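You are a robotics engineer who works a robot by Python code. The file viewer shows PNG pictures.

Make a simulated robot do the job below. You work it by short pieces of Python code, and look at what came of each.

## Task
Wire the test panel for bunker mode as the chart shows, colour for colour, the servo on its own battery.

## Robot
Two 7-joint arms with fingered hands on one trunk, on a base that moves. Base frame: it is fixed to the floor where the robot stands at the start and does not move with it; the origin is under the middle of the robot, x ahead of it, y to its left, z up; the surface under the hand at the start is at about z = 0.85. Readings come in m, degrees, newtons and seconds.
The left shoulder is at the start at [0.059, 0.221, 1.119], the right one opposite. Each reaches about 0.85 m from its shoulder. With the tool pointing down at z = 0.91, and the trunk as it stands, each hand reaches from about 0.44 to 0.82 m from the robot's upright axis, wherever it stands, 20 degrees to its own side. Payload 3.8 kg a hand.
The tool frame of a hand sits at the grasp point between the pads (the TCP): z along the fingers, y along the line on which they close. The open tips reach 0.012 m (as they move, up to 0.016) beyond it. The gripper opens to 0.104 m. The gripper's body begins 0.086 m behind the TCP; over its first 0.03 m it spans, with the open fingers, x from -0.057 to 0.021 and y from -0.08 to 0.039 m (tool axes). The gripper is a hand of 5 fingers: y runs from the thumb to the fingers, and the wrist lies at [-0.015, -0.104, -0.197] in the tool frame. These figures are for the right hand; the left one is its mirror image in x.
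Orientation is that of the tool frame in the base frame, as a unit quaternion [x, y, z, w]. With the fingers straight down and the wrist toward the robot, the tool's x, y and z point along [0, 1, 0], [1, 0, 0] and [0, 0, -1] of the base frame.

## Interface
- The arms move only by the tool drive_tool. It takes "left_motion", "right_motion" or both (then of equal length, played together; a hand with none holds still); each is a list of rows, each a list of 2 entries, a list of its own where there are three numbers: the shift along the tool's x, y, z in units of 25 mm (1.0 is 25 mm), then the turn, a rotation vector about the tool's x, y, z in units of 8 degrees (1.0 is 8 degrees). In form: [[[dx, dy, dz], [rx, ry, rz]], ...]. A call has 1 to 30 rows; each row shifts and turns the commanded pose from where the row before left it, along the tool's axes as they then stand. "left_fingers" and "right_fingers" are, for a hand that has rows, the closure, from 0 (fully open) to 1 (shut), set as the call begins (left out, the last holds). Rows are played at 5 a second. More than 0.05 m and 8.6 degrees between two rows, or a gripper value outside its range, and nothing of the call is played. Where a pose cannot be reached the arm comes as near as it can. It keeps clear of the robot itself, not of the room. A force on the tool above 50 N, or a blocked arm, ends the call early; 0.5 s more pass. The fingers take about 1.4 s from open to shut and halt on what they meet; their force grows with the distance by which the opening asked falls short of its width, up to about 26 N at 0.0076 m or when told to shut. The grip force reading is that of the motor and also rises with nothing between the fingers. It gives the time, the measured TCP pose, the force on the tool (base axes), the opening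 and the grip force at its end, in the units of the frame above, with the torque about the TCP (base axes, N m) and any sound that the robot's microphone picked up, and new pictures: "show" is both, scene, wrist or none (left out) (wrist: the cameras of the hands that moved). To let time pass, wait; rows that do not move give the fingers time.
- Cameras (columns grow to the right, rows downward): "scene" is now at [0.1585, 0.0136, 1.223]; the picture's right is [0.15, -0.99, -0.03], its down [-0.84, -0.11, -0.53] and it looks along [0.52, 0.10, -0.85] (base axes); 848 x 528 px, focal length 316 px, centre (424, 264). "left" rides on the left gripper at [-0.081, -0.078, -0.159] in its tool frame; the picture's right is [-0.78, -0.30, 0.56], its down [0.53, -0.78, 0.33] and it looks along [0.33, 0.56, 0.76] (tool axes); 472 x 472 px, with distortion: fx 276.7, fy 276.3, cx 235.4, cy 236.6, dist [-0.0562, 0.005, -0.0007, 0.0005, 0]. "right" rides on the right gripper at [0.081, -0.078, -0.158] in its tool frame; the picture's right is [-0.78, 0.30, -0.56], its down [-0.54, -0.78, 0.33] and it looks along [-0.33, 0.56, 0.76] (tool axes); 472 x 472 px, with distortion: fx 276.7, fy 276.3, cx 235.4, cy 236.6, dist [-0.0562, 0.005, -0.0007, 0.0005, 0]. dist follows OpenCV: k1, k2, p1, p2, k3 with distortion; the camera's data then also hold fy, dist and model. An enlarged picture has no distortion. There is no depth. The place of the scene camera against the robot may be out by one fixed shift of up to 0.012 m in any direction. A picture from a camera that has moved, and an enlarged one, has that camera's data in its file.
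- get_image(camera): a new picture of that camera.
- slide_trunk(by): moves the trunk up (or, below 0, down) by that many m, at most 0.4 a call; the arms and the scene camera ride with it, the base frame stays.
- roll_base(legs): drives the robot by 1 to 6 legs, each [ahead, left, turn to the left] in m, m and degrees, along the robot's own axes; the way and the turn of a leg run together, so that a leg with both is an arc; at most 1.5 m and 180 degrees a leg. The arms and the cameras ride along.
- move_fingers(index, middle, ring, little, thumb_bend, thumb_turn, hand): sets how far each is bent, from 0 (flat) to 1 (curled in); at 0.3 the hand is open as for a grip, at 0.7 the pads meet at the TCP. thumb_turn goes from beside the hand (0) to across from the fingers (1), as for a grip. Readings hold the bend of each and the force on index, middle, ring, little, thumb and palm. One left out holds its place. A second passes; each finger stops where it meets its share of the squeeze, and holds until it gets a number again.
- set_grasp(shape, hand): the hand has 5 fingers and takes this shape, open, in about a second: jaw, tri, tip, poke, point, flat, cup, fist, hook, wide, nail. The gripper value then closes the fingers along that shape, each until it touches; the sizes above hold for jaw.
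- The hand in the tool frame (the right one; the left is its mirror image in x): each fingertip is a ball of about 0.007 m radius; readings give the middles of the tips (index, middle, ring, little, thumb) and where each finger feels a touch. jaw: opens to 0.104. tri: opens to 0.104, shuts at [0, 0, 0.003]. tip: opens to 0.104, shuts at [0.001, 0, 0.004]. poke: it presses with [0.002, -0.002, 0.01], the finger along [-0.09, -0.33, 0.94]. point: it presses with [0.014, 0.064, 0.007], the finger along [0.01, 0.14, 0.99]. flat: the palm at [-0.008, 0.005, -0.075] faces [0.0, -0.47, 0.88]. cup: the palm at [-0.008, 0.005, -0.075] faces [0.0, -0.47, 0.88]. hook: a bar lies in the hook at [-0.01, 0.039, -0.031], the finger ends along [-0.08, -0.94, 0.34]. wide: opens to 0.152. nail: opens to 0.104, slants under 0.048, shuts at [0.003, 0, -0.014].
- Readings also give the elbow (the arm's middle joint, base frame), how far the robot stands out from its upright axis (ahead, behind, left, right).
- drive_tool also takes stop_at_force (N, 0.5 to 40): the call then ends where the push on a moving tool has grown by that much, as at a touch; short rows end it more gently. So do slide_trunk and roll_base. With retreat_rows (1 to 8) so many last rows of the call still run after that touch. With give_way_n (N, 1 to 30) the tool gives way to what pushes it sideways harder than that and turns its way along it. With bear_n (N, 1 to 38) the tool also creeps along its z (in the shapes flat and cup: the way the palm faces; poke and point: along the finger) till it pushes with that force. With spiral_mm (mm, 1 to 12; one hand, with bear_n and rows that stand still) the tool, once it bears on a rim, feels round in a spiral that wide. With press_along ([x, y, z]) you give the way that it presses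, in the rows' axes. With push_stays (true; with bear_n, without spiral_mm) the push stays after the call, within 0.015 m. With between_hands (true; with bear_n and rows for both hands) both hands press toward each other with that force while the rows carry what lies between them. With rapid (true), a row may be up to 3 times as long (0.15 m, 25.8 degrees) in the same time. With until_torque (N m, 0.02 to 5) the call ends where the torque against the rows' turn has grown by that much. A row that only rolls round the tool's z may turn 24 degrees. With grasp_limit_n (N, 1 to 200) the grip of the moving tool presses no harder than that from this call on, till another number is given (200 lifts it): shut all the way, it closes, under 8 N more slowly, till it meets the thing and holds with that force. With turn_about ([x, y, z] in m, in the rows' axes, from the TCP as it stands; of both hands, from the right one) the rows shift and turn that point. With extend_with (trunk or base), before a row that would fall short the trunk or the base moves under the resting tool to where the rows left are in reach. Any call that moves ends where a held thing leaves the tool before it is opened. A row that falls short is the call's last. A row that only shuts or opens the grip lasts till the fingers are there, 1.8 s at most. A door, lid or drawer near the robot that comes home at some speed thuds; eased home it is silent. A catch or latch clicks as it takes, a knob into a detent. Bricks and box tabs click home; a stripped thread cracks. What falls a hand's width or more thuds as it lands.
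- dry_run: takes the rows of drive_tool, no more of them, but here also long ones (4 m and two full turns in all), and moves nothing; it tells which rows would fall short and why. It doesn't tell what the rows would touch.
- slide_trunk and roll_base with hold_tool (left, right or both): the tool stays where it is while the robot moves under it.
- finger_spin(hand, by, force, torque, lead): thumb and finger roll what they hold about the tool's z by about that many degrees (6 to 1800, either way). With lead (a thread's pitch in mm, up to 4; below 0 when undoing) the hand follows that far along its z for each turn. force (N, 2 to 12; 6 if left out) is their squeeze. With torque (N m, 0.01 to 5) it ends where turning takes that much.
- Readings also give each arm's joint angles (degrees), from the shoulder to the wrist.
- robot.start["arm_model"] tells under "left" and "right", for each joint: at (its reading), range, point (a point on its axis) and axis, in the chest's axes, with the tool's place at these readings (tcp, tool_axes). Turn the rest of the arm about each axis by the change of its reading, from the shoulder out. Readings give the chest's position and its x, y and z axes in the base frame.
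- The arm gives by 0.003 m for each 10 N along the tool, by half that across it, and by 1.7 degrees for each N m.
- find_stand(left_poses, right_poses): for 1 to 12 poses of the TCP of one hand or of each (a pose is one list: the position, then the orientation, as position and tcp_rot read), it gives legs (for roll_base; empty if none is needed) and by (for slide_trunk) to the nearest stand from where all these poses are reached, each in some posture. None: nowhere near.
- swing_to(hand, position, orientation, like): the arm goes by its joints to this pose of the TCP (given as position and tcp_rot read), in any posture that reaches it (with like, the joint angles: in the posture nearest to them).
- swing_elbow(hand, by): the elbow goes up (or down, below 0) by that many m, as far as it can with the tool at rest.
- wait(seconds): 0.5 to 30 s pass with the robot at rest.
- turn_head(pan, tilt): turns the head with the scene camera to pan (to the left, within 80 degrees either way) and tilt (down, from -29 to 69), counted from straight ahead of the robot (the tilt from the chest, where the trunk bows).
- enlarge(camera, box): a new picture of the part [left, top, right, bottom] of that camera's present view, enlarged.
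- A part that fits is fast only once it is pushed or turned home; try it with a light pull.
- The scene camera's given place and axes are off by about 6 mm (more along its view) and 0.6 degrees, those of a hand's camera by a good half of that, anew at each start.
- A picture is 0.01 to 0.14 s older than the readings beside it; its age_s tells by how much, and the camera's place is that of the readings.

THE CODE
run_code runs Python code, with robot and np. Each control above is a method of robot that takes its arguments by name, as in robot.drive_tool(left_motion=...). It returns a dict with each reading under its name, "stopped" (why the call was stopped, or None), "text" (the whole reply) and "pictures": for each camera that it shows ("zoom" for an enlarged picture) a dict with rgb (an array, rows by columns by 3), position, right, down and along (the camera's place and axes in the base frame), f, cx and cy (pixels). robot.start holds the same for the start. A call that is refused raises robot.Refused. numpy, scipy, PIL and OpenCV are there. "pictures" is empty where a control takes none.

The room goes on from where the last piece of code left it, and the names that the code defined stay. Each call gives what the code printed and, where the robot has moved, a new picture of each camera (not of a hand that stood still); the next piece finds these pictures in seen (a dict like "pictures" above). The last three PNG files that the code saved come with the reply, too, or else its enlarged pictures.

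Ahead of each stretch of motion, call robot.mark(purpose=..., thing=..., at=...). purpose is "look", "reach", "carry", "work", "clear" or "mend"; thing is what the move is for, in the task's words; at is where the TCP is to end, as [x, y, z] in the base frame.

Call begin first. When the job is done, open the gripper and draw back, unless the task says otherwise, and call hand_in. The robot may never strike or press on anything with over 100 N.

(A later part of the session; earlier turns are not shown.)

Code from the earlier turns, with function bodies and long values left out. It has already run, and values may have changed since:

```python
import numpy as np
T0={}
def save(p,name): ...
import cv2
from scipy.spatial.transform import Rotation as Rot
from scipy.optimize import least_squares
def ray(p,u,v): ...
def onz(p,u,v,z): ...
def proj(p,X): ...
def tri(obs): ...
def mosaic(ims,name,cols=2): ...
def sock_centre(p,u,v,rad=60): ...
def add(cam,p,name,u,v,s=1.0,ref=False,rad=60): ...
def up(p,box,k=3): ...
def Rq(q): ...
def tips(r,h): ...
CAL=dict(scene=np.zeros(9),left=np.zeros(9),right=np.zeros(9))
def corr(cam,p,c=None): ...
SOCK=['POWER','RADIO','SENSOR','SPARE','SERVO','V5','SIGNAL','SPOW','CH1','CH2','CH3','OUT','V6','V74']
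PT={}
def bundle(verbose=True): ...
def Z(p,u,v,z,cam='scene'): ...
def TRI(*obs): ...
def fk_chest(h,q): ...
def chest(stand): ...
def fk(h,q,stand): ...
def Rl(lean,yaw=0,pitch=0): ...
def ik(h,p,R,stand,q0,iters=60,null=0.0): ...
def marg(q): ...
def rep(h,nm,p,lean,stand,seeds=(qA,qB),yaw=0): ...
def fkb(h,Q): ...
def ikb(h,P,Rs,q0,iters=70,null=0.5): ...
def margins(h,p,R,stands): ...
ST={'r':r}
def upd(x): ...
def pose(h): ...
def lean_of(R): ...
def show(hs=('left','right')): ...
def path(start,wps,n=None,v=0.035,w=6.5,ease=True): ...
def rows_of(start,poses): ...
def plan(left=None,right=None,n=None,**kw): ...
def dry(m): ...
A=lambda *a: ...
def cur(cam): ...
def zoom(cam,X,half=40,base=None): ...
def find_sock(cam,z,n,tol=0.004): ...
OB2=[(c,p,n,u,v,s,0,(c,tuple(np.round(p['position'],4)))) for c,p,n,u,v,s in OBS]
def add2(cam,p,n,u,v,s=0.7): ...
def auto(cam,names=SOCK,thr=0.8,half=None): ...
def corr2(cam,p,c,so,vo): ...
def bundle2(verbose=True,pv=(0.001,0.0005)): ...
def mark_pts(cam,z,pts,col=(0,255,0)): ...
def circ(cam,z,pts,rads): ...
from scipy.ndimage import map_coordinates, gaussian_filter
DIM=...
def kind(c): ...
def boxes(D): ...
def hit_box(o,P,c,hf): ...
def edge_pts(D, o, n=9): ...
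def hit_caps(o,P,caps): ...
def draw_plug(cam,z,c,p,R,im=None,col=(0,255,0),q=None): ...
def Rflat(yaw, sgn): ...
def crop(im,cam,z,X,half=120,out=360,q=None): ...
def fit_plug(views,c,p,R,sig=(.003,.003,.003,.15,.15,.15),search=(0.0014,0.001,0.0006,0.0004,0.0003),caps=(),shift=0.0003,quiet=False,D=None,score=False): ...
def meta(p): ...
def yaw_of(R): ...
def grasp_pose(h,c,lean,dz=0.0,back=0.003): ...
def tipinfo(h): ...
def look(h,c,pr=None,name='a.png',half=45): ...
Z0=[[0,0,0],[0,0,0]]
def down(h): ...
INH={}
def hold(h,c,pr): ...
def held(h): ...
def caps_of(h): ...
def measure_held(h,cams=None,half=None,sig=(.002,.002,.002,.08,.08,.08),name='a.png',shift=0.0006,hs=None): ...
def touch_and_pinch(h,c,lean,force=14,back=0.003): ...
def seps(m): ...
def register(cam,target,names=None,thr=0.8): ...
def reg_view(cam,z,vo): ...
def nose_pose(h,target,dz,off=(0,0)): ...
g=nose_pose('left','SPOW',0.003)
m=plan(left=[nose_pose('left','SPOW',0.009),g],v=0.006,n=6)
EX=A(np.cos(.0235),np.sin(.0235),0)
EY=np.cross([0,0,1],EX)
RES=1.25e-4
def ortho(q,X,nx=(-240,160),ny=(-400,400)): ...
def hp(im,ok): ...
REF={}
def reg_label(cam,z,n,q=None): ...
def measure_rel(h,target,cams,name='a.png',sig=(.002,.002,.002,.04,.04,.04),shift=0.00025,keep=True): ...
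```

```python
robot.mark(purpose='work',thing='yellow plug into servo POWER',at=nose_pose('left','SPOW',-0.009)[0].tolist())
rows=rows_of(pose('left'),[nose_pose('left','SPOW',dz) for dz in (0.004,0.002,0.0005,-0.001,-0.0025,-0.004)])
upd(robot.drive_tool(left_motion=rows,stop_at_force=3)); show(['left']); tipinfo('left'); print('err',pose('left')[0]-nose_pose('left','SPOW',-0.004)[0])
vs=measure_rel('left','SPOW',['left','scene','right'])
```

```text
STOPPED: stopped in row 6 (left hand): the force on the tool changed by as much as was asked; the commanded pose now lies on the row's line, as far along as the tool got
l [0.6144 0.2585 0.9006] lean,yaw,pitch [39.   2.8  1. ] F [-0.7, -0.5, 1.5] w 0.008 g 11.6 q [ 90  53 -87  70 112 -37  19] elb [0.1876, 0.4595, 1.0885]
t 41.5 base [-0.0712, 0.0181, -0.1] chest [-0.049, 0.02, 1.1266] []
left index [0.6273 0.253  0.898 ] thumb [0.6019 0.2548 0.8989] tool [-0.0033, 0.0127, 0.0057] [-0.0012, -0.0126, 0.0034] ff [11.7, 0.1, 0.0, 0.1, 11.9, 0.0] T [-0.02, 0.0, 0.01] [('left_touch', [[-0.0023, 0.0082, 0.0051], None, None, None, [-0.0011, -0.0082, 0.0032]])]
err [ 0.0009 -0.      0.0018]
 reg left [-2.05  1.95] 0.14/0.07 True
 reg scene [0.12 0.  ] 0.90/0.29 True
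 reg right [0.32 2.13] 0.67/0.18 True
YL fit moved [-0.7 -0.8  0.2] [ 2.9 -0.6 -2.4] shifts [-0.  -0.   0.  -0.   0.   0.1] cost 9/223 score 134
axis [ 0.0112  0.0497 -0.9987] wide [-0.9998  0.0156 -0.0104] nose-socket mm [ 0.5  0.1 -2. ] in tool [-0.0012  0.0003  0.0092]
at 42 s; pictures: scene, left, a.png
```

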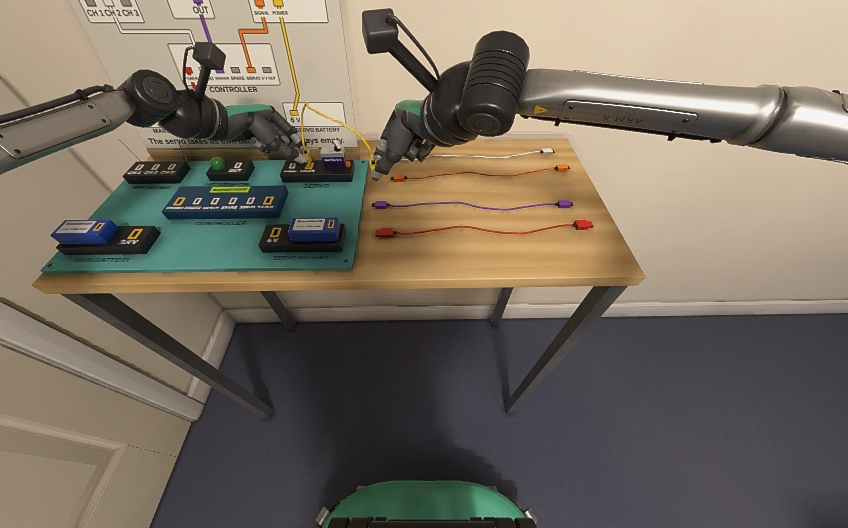

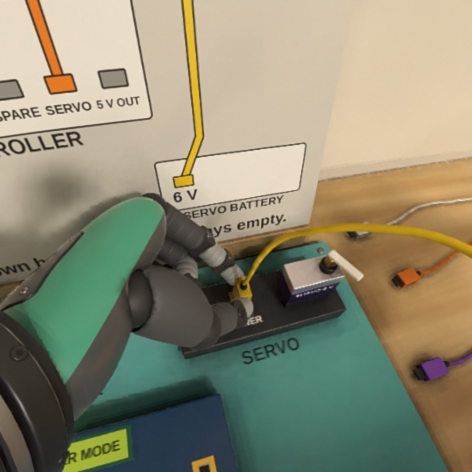

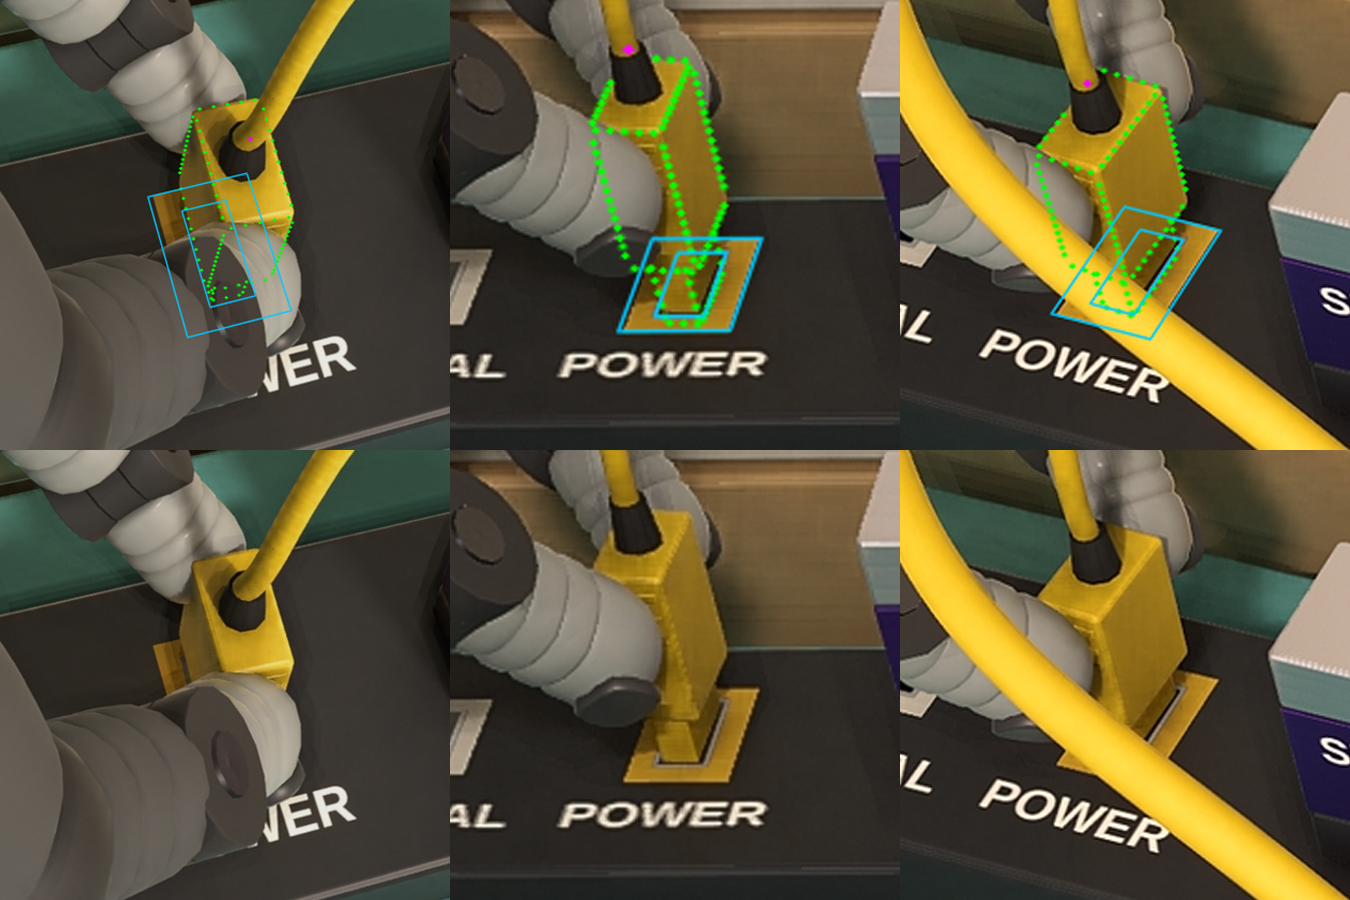

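```python
p,R=pose('left')
rows=rows_of((p,R),[(p+A(-0.0003,0.0008,-dz),R) for dz in (0.001,0.0025,0.004,0.0055,0.007,0.008,0.009,0.010)])
upd(robot.drive_tool(left_motion=rows,stop_at_force=12)); show(['left']); tipinfo('left'); print('moved',pose('left')[0]-p); print([k for k in ST['r'] if not k.startswith(('left','right'))])
vs=measure_rel('left','SPOW',['left','scene','right'])
```

```text
l [0.6144 0.2592 0.8958] lean,yaw,pitch [39.1  3.1  0.7] F [-2.3, 2.2, 9.1] w 0.009 g 15.0 q [ 89  53 -87  70 113 -36  19] elb [0.1861, 0.4577, 1.0819]
t 43.4 base [-0.0712, 0.0181, -0.1] chest [-0.0505, 0.0194, 1.1267] []
left index [0.626  0.2537 0.896 ] thumb [0.6002 0.2555 0.895 ] tool [-0.005, 0.0113, 0.0036] [-0.0017, -0.0144, 0.0026] ff [14.9, 0.1, 0.1, 0.0, 16.1, 0.0] T [-0.05, 0.0, 0.05] [('left_touch', [[-0.005, 0.0067, 0.0034], None, None, None, [-0.0029, -0.008, 0.0018]])]
moved [ 0.      0.0007 -0.0048]
['stopped', 'text', 'clock', 'trunk travel left (down, up)', 'robot x, y, heading', 'stands out', 'chest position', 'chest axes', 'head pan, tilt', 'pictures']
 reg left [-0.17  1.75] 0.11/0.05 True
 reg scene [0.12 0.  ] 0.88/0.26 True
 reg right [-0.16  1.5 ] 0.64/0.19 True
YL fit moved [-0.8 -0.6  1.8] [-3.8  2.7  2.7] shifts [-0.1 -0.2  0.1  0.3 -0.1 -0.1] cost 23/223 score 86
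axis [-0.0318 -0.0174 -0.9993] wide [-0.9989 -0.0353  0.0324] nose-socket mm [-1.1 -1.  -5. ] in tool [-0.0027 -0.0006  0.0081]
at 43 s; pictures: scene, left, a.png
```

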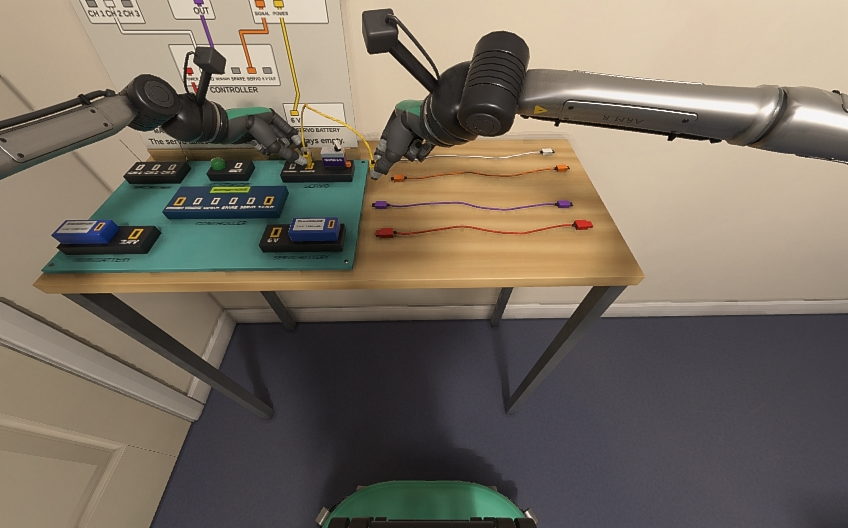

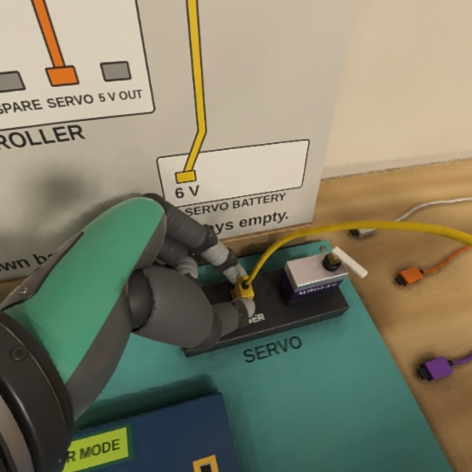

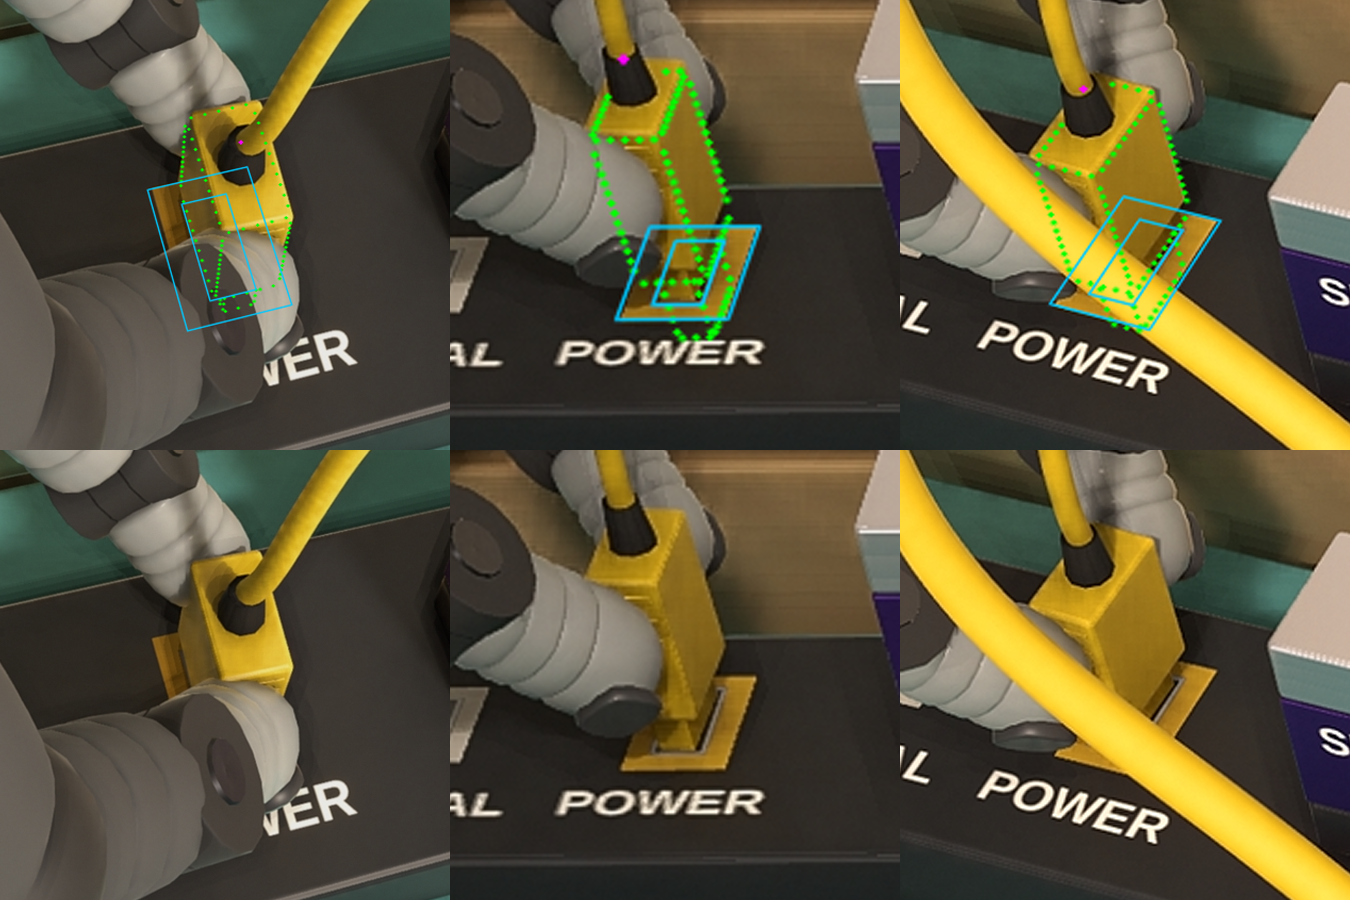

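```python
_hc=hit_caps
def hit_caps(o,P,caps):
    ok=_hc(o,P,caps)
    if ST.get('floor') is not None: ok|=P[:,2]<ST['floor']
    return ok
def measure_rel(h,target,cams,name='a.png',sig=(.002,.002,.002,.05,.05,.05),shift=0.0002,keep=True,multi=False,c=None,pr=None):
    c=c or INH[h][0]; pr=pr or held(h); vs=[]; ST['floor']=PT[target][2]+0.0003
    for cam in cams:
        z=zoom(cam,(pr[0]+PT[target])/2,44 if cam=='scene' else 42); q=corr(cam,z)
        z2=zoom(cam,PT[target]-EX*0.008,44 if cam=='scene' else 60); d,s1,s2=reg_label(cam,z2,target)
        ok=s1>0.07 and s1>1.4*s2; print(' reg',cam,np.round(d[:2]*1000,2),'%.2f/%.2f'%(s1,s2),ok,end=';')
        if not ok: continue
        ax=PT[target]-q['position']; ax/=np.linalg.norm(ax); q['position']=q['position']-(d-ax*(d@ax)); q['fixed']=True; vs.append((cam,q))
    best=None; caps=caps_of(h) if h else (); D=DIM[kind(c)]
    starts=[pr]+([(pr[0]+A(0,0,dz),pr[1]) for dz in (0.0015,0.003,-0.0015)] if multi else [])
    if multi:
        for dz in (0,0.0015,0.003):
            ax=A(0,0,-1); w=EX*np.sign(pr[1][:,1]@EX); starts.append((A(*PT[target][:2],pr[0][2]+dz),np.stack([ax,w,np.cross(ax,w)],1)))
    for s0 in starts:
        f=fit_plug(vs,c,*s0,sig=sig,caps=caps,shift=shift,search=(.0018,.0012,.0008,.0005,.0003),quiet=True,score=True)
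        if best is None or f[2]>best[2]: best=f; sh=ST['shifts']
    p,R,score=best; ST['floor']=None
    if keep and h: hold(h,c,(p,R))
    ims=[];ims2=[]; nose=p+R[:,0]*(D['L']/2+D['Ln'])
    for k,(cam,q) in enumerate(vs):
        sc=q['f']/((p-q['position'])@q['along']); im=draw_plug(cam,q,c,p,R,q=q)
        for ia,ib in (((0.0069,0.0031),) if kind(c)=='big' else ((0.0048,0.0019),)):
            cv2.polylines(im,[np.round(proj(q,[PT[target]+a*ia*EX+b*ib*EY for a,b in((1,1),(1,-1),(-1,-1),(-1,1))])*16).astype(np.int32)],True,(0,200,255),1,cv2.LINE_AA,4)
        X=(p+PT[target])/2; ims.append(crop(im,cam,q,X,sc*0.026,420,q)); ims2.append(crop(q['rgb'],cam,q,X,sc*0.026,420,q))
    mosaic(ims+ims2,name,len(ims)); w=R[:,1]*np.sign(R[:,1]@EX)
    print('\nscore %.0f'%score,'shifts',np.round(sh*1000,1),'top leans to (x,y) deg',np.round(-np.degrees(R[:2,0]),1),'yaw %.1f'%np.degrees(np.arctan2(w@EY,w@EX)),'nose-socket mm',np.round((nose-PT[target])*1000,1),'gap %.1f'%((nose[2]+D['Ln']-PT[target][2])*1000))
    return p,R
pr=measure_rel('left','SPOW',['left','scene','right'],multi=True)
```

```text
reg left [-0.17  1.75] 0.11/0.05 True; reg scene [0.12 0.  ] 0.88/0.26 True; reg right [-0.16  1.5 ] 0.64/0.19 True;
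score 119 shifts [-0.1 -0.1  0.  -0.1 -0.   0.2] top leans to (x,y) deg [-2.  -1.6] yaw -2.0 nose-socket mm [ 0.1  0.  -3.2] gap 5.8
at 43 s; pictures: a.png
```

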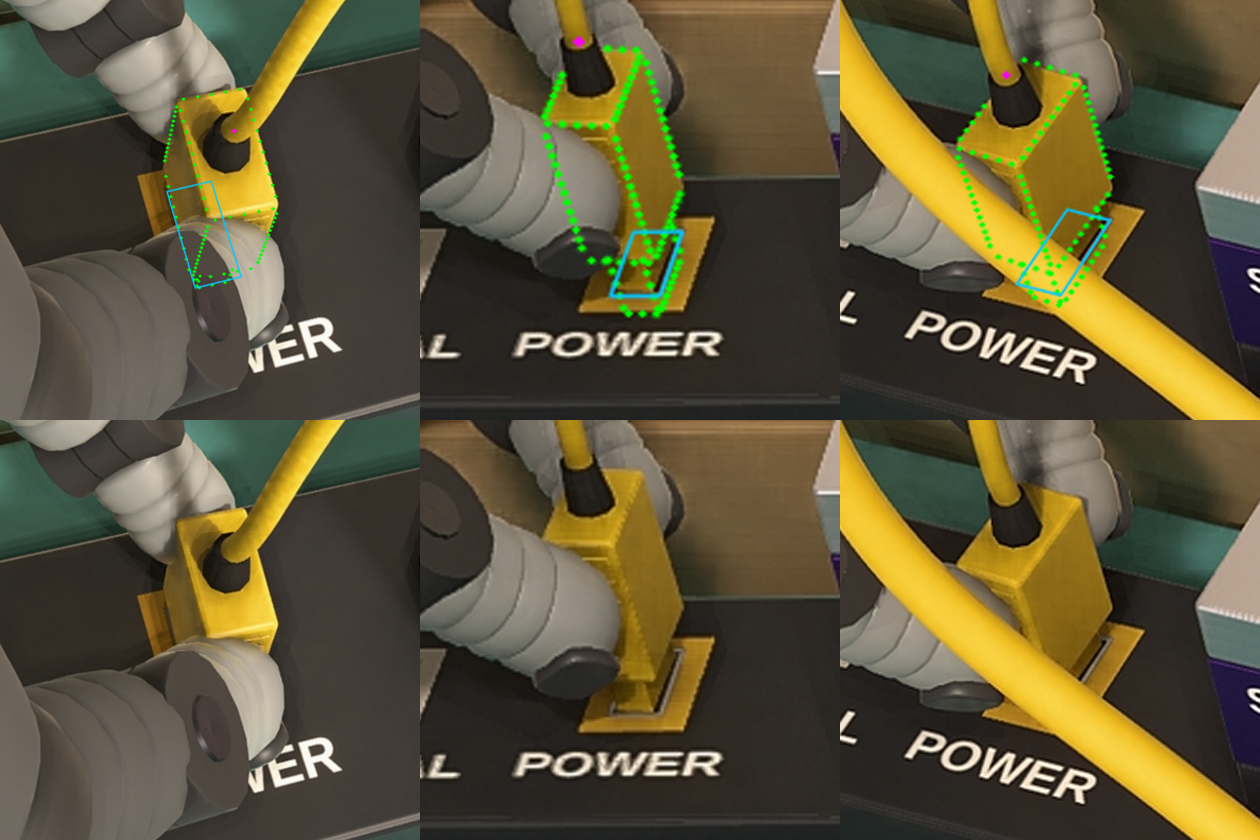

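```python
def about(h,c,dp,rv):
    p,R=pose(h); Q=Rot.from_rotvec(np.radians(rv)).as_matrix(); return c+Q@(p-c)+dp,Q@R
c0=held('left')[0]; p,R=pose('left')
rows=rows_of((p,R),[about('left',c0,A(-0.0003*f,0.002*f,-0.004*f),A(0,2.5,3)*f) for f in (0.25,0.5,0.75,1)])
upd(robot.drive_tool(left_motion=rows+[Z0,Z0],left_fingers=1.0,grasp_limit_n=22,stop_at_force=10)); show(['left']); tipinfo('left'); print('moved',pose('left')[0]-p); print([k for k in ST['r'] if not k.startswith(('left','right'))])
pr=measure_rel('left','SPOW',['left','scene','right'],multi=True)
```

```text
l [0.6137 0.2601 0.8957] lean,yaw,pitch [39.2  5.7  2.8] F [2.5, -0.2, 12.5] w 0.0085 g 21.6 q [ 90  53 -88  71 110 -37  25] elb [0.1883, 0.4561, 1.0886]
t 44.8 base [-0.0711, 0.0181, -0.1] chest [-0.0504, 0.0189, 1.1266] []
left index [0.6255 0.2579 0.8924] thumb [0.6016 0.2545 0.8955] tool [-0.0009, 0.0117, 0.0042] [-0.0029, -0.0126, 0.0034] ff [25.2, 0.1, 0.0, 0.1, 24.1, 0.1] T [-0.07, -0.04, -0.08] [('left_touch', [[-0.0013, 0.008, 0.0035], None, None, None, [-0.0016, -0.0076, 0.003]])]
moved [-0.0007  0.0009 -0.0001]
['stopped', 'text', 'clock', 'trunk travel left (down, up)', 'robot x, y, heading', 'stands out', 'chest position', 'chest axes', 'head pan, tilt', 'pictures']
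 reg left [-0.27  0.74] 0.15/0.09 True; reg scene [0.12 0.  ] 0.88/0.27 True; reg right [-0.16  1.5 ] 0.65/0.20 True;
score 106 shifts [-0.1 -0.1  0.   0.  -0.   0.1] top leans to (x,y) deg [3.2 1.6] yaw 1.9 nose-socket mm [ 0.2  0.  -4.6] gap 4.4
at 45 s; pictures: scene, a.png
```

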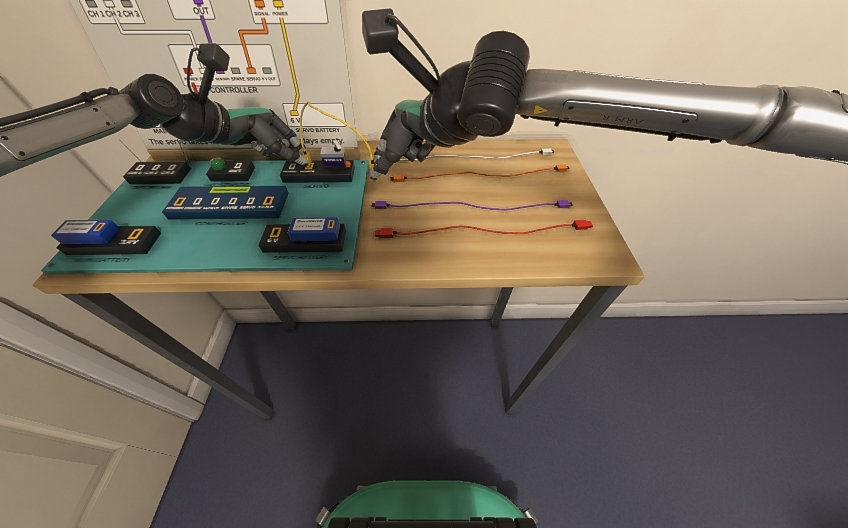

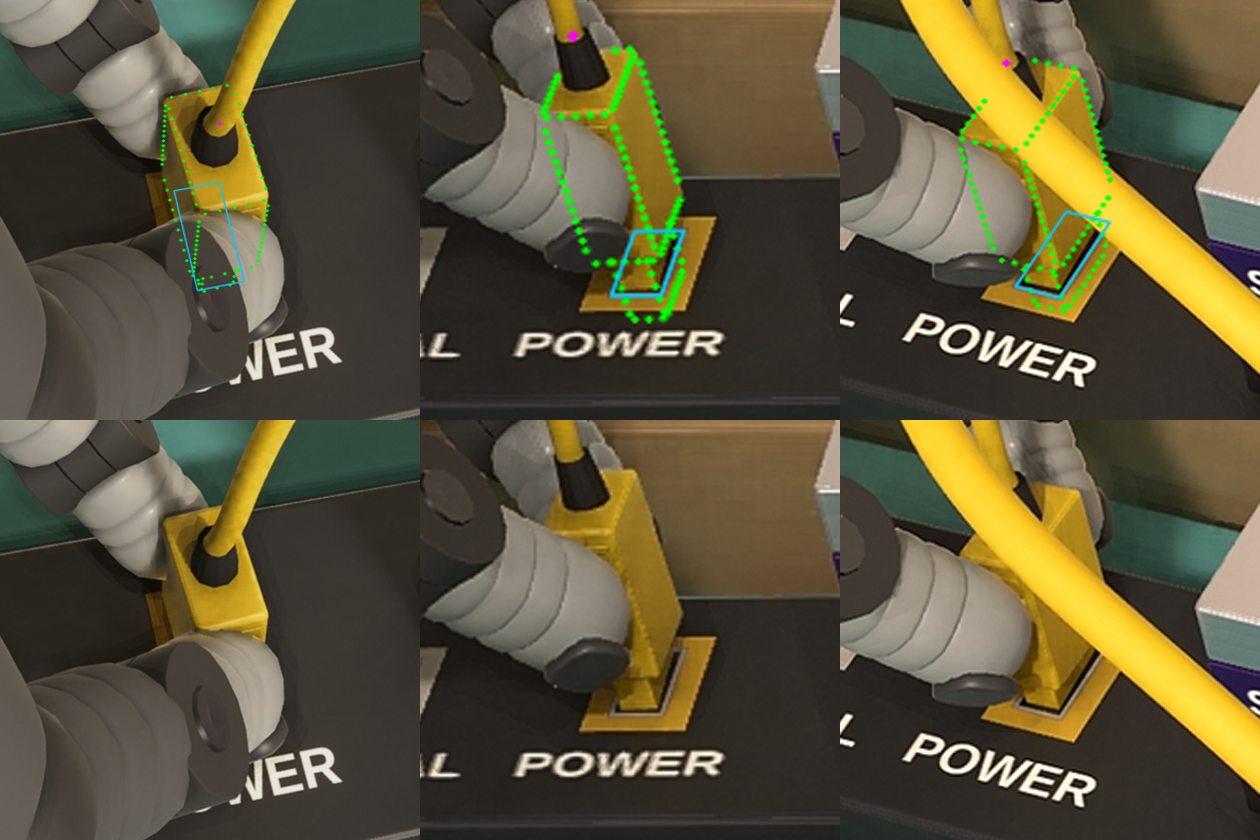

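```python
c0=held('left')[0]; p,R=pose('left')
rows=rows_of((p,R),[about('left',c0,A(0,0,0),A(0,-1.8,-1.2)*f) for f in (0.33,0.66,1)])
upd(robot.drive_tool(left_motion=rows+[Z0]*4,bear_n=17,press_along=down('left'))); show(['left']); tipinfo('left'); print('moved',pose('left')[0]-p); print([(k,v) for k,v in ST['r'].items() if not k.startswith(('left','right','text','pictures','chest'))])
pr=measure_rel('left','SPOW',['left','scene','right'],multi=True)
```

```text
l [0.6139 0.2602 0.8909] lean,yaw,pitch [39.   4.7  1.2] F [0.4, 0.6, 15.2] w 0.0085 g 22.3 q [ 89  53 -87  71 111 -35  22] elb [0.1818, 0.458, 1.0828]
t 46.8 base [-0.0712, 0.0181, -0.1] chest [-0.0509, 0.019, 1.126] ['heard: snap']
left index [0.6253 0.2574 0.8879] thumb [0.6017 0.2548 0.8904] tool [-0.0011, 0.0112, 0.0045] [-0.0029, -0.0126, 0.0034] ff [24.1, 0.0, 0.0, 0.0, 25.1, 0.0] T [-0.06, -0.01, -0.02] [('left_touch', [[-0.001, 0.0076, 0.0039], None, None, None, [-0.0027, -0.0074, 0.0028]])]
moved [ 0.0002  0.0001 -0.0048]
[('stopped', None), ('clock', 46.8), ('trunk travel left (down, up)', [-0.2, 0.256]), ('robot x, y, heading', [-0.0712, 0.0181, -0.1]), ('stands out', [0.723, 0.364, 0.497, 0.411]), ('head pan, tilt', [0.0, 42.0]), ('heard', 'snap')]
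 reg left [0.73 1.02] 0.13/0.07 True; reg scene [-0.12 -0.13] 0.76/0.22 True; reg right [0.59 1.39] 0.57/0.16 True;
score 90 shifts [-0.  -0.  -0.  -0.   0.   0.1] top leans to (x,y) deg [1.6 3.5] yaw 3.2 nose-socket mm [ 0.  -0.5 -8.9] gap 0.1
at 47 s; pictures: scene, left, a.png
```

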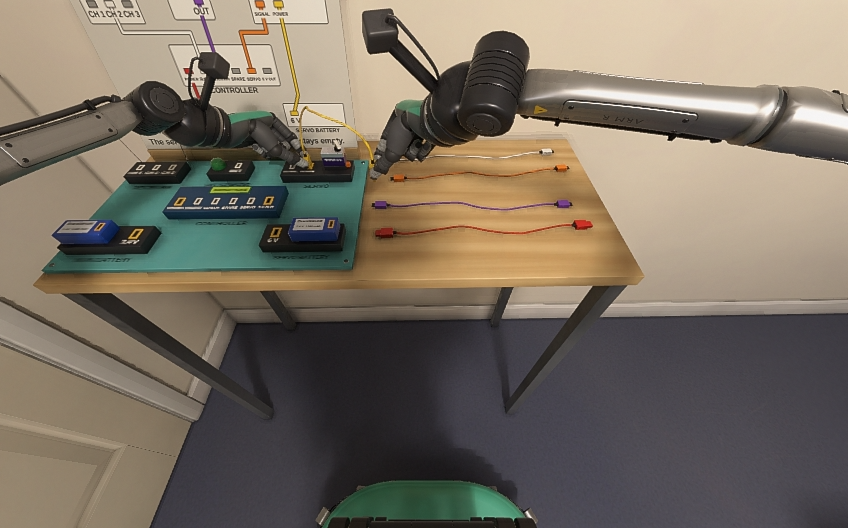

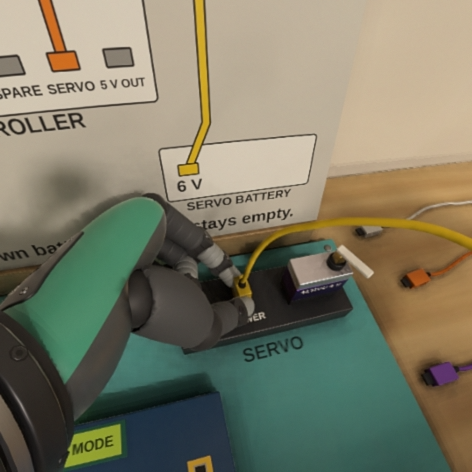

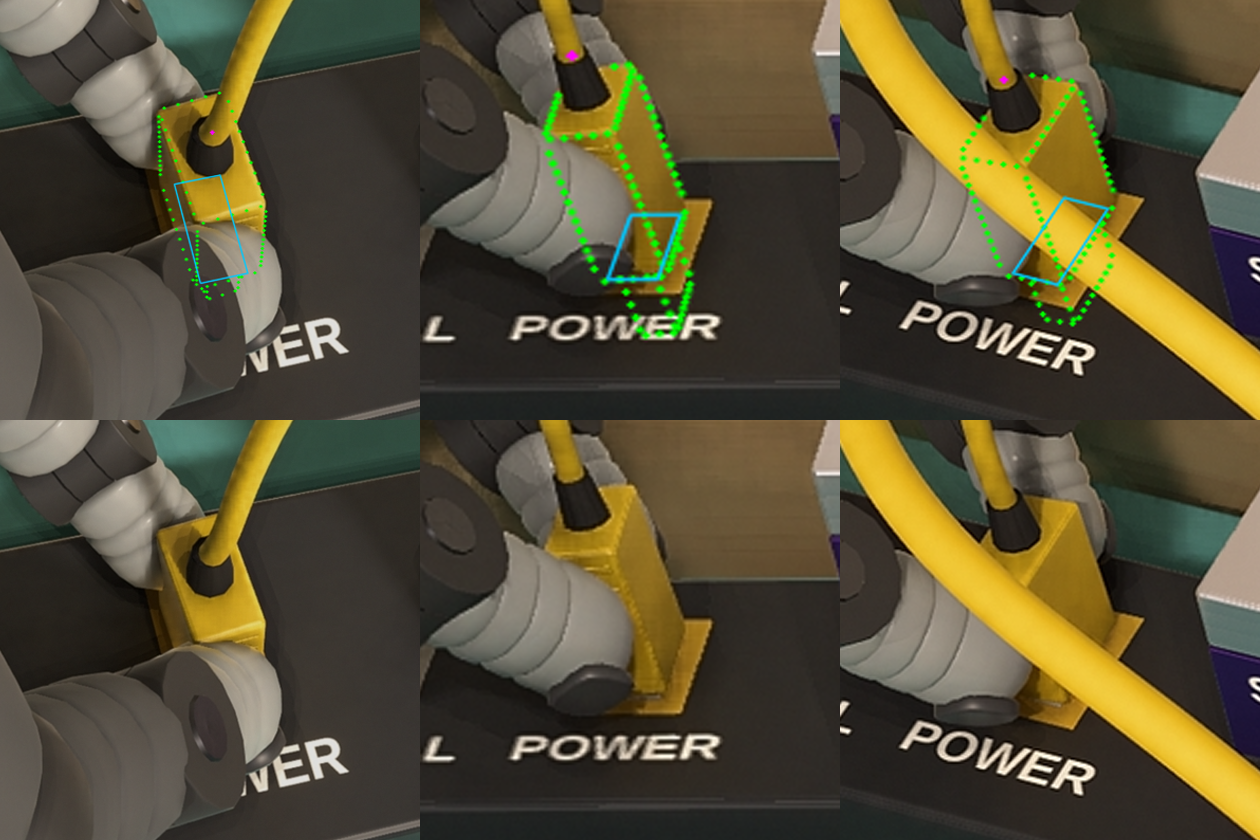

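```python
p,R=pose('left'); up_=lambda h:(pose(h)[1].T@A(0,0,1)).tolist()
upd(robot.drive_tool(left_motion=[Z0]*3,bear_n=3,press_along=up_('left'))); show(['left']); tipinfo('left'); print('moved',pose('left')[0]-p)
pr=measure_rel('left','SPOW',['left','scene','right'],multi=True,pr=pr)
```

```text
l [0.6139 0.2592 0.8941] lean,yaw,pitch [38.6  4.4  2.1] F [1.0, -3.0, -5.2] w 0.0079 g 21.8 q [ 90  54 -88  72 110 -36  24] elb [0.1849, 0.4567, 1.0879]
t 47.9 base [-0.0711, 0.0181, -0.1] chest [-0.0475, 0.0197, 1.126] []
left index [0.6252 0.2564 0.8909] thumb [0.6001 0.2567 0.8917] tool [-0.0011, 0.0112, 0.0045] [0.0007, -0.0139, 0.0032] ff [21.5, 0.1, 0.0, 0.0, 20.5, 0.1] T [-0.01, 0.0, 0.0] [('left_touch', [[-0.0001, 0.0078, 0.0042], None, None, None, [0.0011, -0.0092, 0.0032]])]
moved [ 0.     -0.001   0.0032]
 reg left [-0.88  0.1 ] 0.18/0.10 True; reg scene [0.24 0.26] 0.75/0.21 True; reg right [-0.28  1.12] 0.57/0.18 True;
score 84 shifts [-0.1 -0.   0.1 -0.1 -0.   0.1] top leans to (x,y) deg [0.4 3.8] yaw 1.8 nose-socket mm [-0.4 -0.7 -9.1] gap -0.1
at 48 s; pictures: scene, a.png
```

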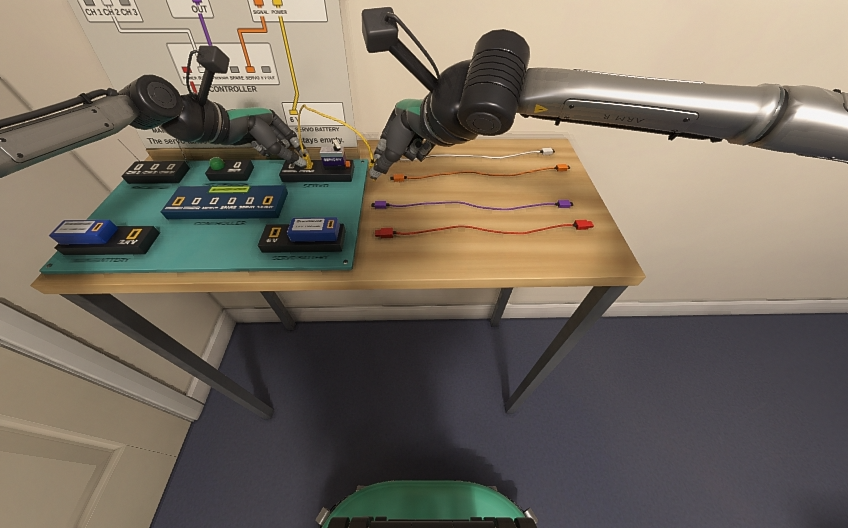

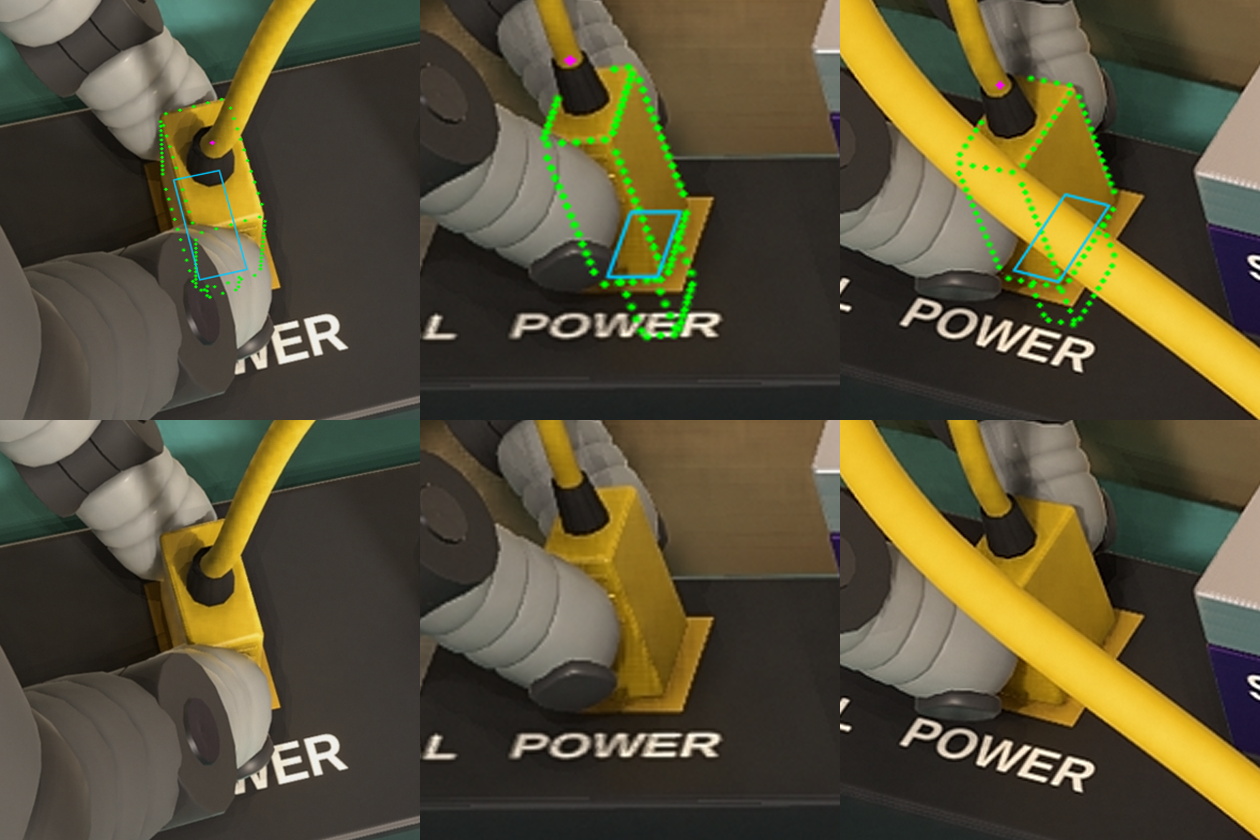

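```python
def release(h,c=0.72,what=''):
    p,R=pose(h); robot.mark(purpose='clear',thing=what,at=(p-R[:,2]*0.04).tolist())
    upd(robot.drive_tool(**{h+'_motion':[Z0]*3,h+'_fingers':c})); INH.pop(h,None); show([h])
release('left',what='yellow plug in servo POWER')
p,R=pose('left'); pr_,Rr=pose('right'); g=nose_pose('right','V6',0.008); print(lean_of(g[1]))
robot.mark(purpose='carry',thing='yellow plug to servo battery 6 V',at=g[0].tolist())
m=plan(left=[(p-R[:,2]*0.035+A(0,0.008,0),R),(A(0.55,0.36,0.975),Rl(38,1.5)),(A(0.48,0.40,0.985),Rl(38,1.5))],
       right=[(pr_+A(-0.005,0.01,0),Rr),(g[0]+A(0.003,-0.02,0.035),g[1]),g],n=14); d=dry(m)
if 'every row' in d['text'] and ST['r']['left_gripper_width']>0.02:
    upd(robot.drive_tool(**m,right_fingers=1.0,grasp_limit_n=22)); show(); tipinfo('right')
    pr=measure_rel('right','V6',['right','scene','left'],multi=True)
```

```text
l [0.6143 0.2579 0.8937] lean,yaw,pitch [38.8  4.6  1.8] F [-0.9, 0.7, -0.6] w 0.0325 g 0.0 q [ 90  54 -88  72 109 -36  24] elb [0.1856, 0.4601, 1.0865]
t 50.6 base [-0.0712, 0.0181, -0.1] chest [-0.0492, 0.0203, 1.1263] []
[-37.   -0.3   2.1]
14 rows: every row is in reach
left fingertips at the last pose, as now bent (base frame): [[0.501, 0.401, 0.986], [0.474, 0.439, 1.022], [0.471, 0.457, 1.017], [0.469, 0.47, 1.014], [0.456, 0.4, 0.986]]
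right fingertips at the last pose, as now bent (base frame): [[0.449, 0.264, 0.906], [0.435, 0.217, 0.95], [0.431, 0.2, 0.946], [0.431, 0.188, 0.942], [0.423, 0.263, 0.907]]
l [0.4794 0.4033 0.9881] lean,yaw,pitch [38.2  1.6 -0.1] F [0.1, 0.0, 0.3] w 0.0325 g 0.0 q [ 88  86 -76  90 122 -52   9] elb [0.0416, 0.5302, 1.1188]
r [0.4356 0.2605 0.9067] lean,yaw,pitch [-37.1  -0.3   1.8] F [0.7, 0.1, 0.1] w 0.01 g 21.7 q [  94    4  -94   90 -138   55  -65] elb [0.2821, -0.1938, 1.0887]
t 53.9 base [-0.0712, 0.0181, -0.1] chest [-0.0492, 0.0204, 1.1262] []
right index [0.4481 0.2628 0.9033] thumb [0.4243 0.26   0.9047] tool [0.0001, 0.0126, 0.0038] [-0.0019, -0.0112, 0.0015] ff [20.9, 0.1, 0.1, 0.0, 20.9, 0.0] T [0.02, 0.0, -0.01] [('right_touch', [[0.0009, 0.0097, 0.0038], None, None, None, [-0.0016, -0.0067, 0.0027]])]
 reg right [0.46 1.51] 0.30/0.09 True; reg scene [0.25 0.01] 0.78/0.31 True; reg left [-1.64  0.71] 0.68/0.23 True;
score 90 shifts [-0.   0.1  0.1 -0.1 -0.1 -0. ] top leans to (x,y) deg [ 0.4 -0. ] yaw 4.4 nose-socket mm [-0.6 -0.   7. ] gap 16.0
at 54 s; pictures: scene, right, left, a.png
```

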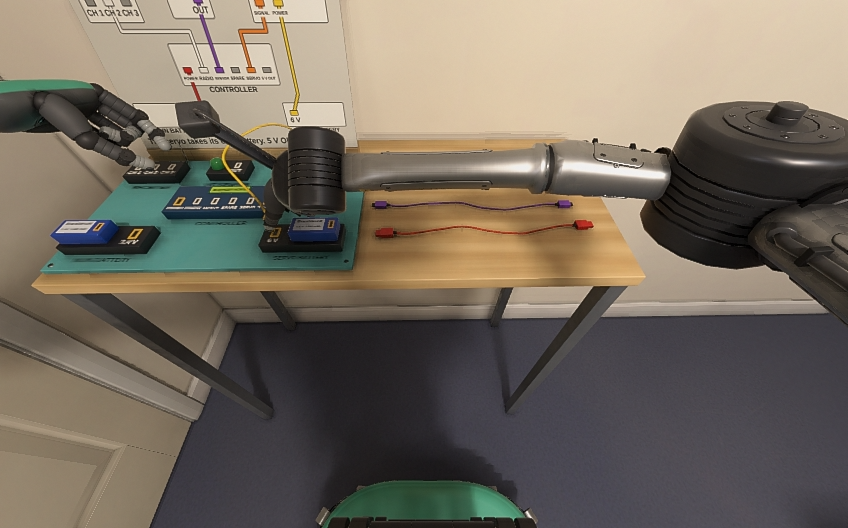

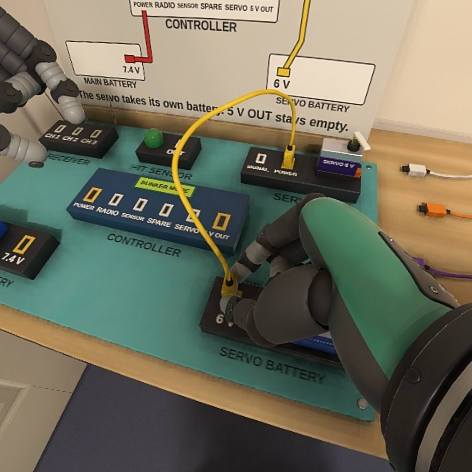

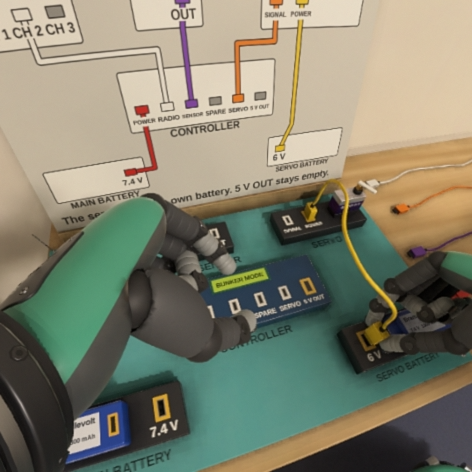

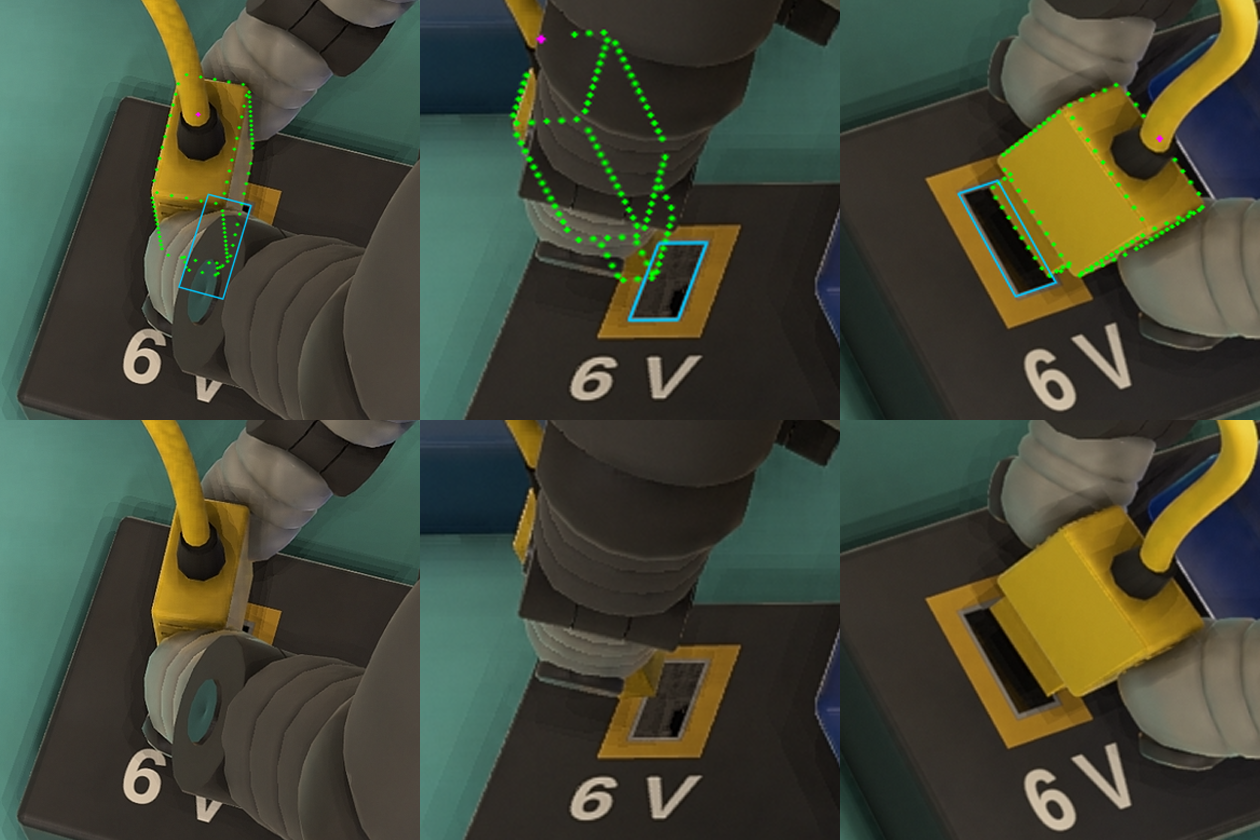

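```python
def enter(h,t,what,zs=(0.004,0.002,0.0005,-0.001,-0.0025,-0.004),f=3):
    robot.mark(purpose='work',thing=what,at=nose_pose(h,t,-DIM[kind(INH[h][0])]['Ln'])[0].tolist())
    rows=rows_of(pose(h),[nose_pose(h,t,dz) for dz in zs])
    upd(robot.drive_tool(**{h+'_motion':rows},stop_at_force=f)); show([h]); tipinfo(h)
enter('right','V6','yellow plug into servo battery 6 V')
pr=measure_rel('right','V6',['right','scene','left'],multi=True)
```

```text
STOPPED: stopped in row 6 (right hand): the force on the tool changed by as much as was asked; the commanded pose now lies on the row's line, as far along as the tool got
r [0.4355 0.2593 0.8988] lean,yaw,pitch [-37.   -4.6   2. ] F [0.3, -1.1, 1.0] w 0.0105 g 21.8 q [  93    3  -95   90 -141   59  -60] elb [0.2822, -0.1887, 1.0807]
t 55.7 base [-0.0712, 0.0181, -0.1] chest [-0.0494, 0.0203, 1.1262] []
right index [0.4484 0.2617 0.896 ] thumb [0.4239 0.2612 0.8957] tool [0.0013, 0.0128, 0.0039] [-0.0013, -0.0116, 0.0034] ff [21.2, 0.0, 0.0, 0.0, 21.0, 0.0] T [0.02, 0.03, 0.01] [('right_touch', [[-0.0004, 0.0105, 0.0034], None, None, None, [-0.0002, -0.0059, 0.003]])]
 reg right [ 0.01 -0.25] 0.18/0.13 False; reg scene [0.12 0.  ] 0.61/0.21 True; reg left [-1.65  0.84] 0.57/0.18 True;
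score 60 shifts [ 0.  -0.  -0.   0.1] top leans to (x,y) deg [1.6 1.1] yaw 0.2 nose-socket mm [-0.8  0.8  0.7] gap 9.7
at 56 s; pictures: scene, right, a.png
```

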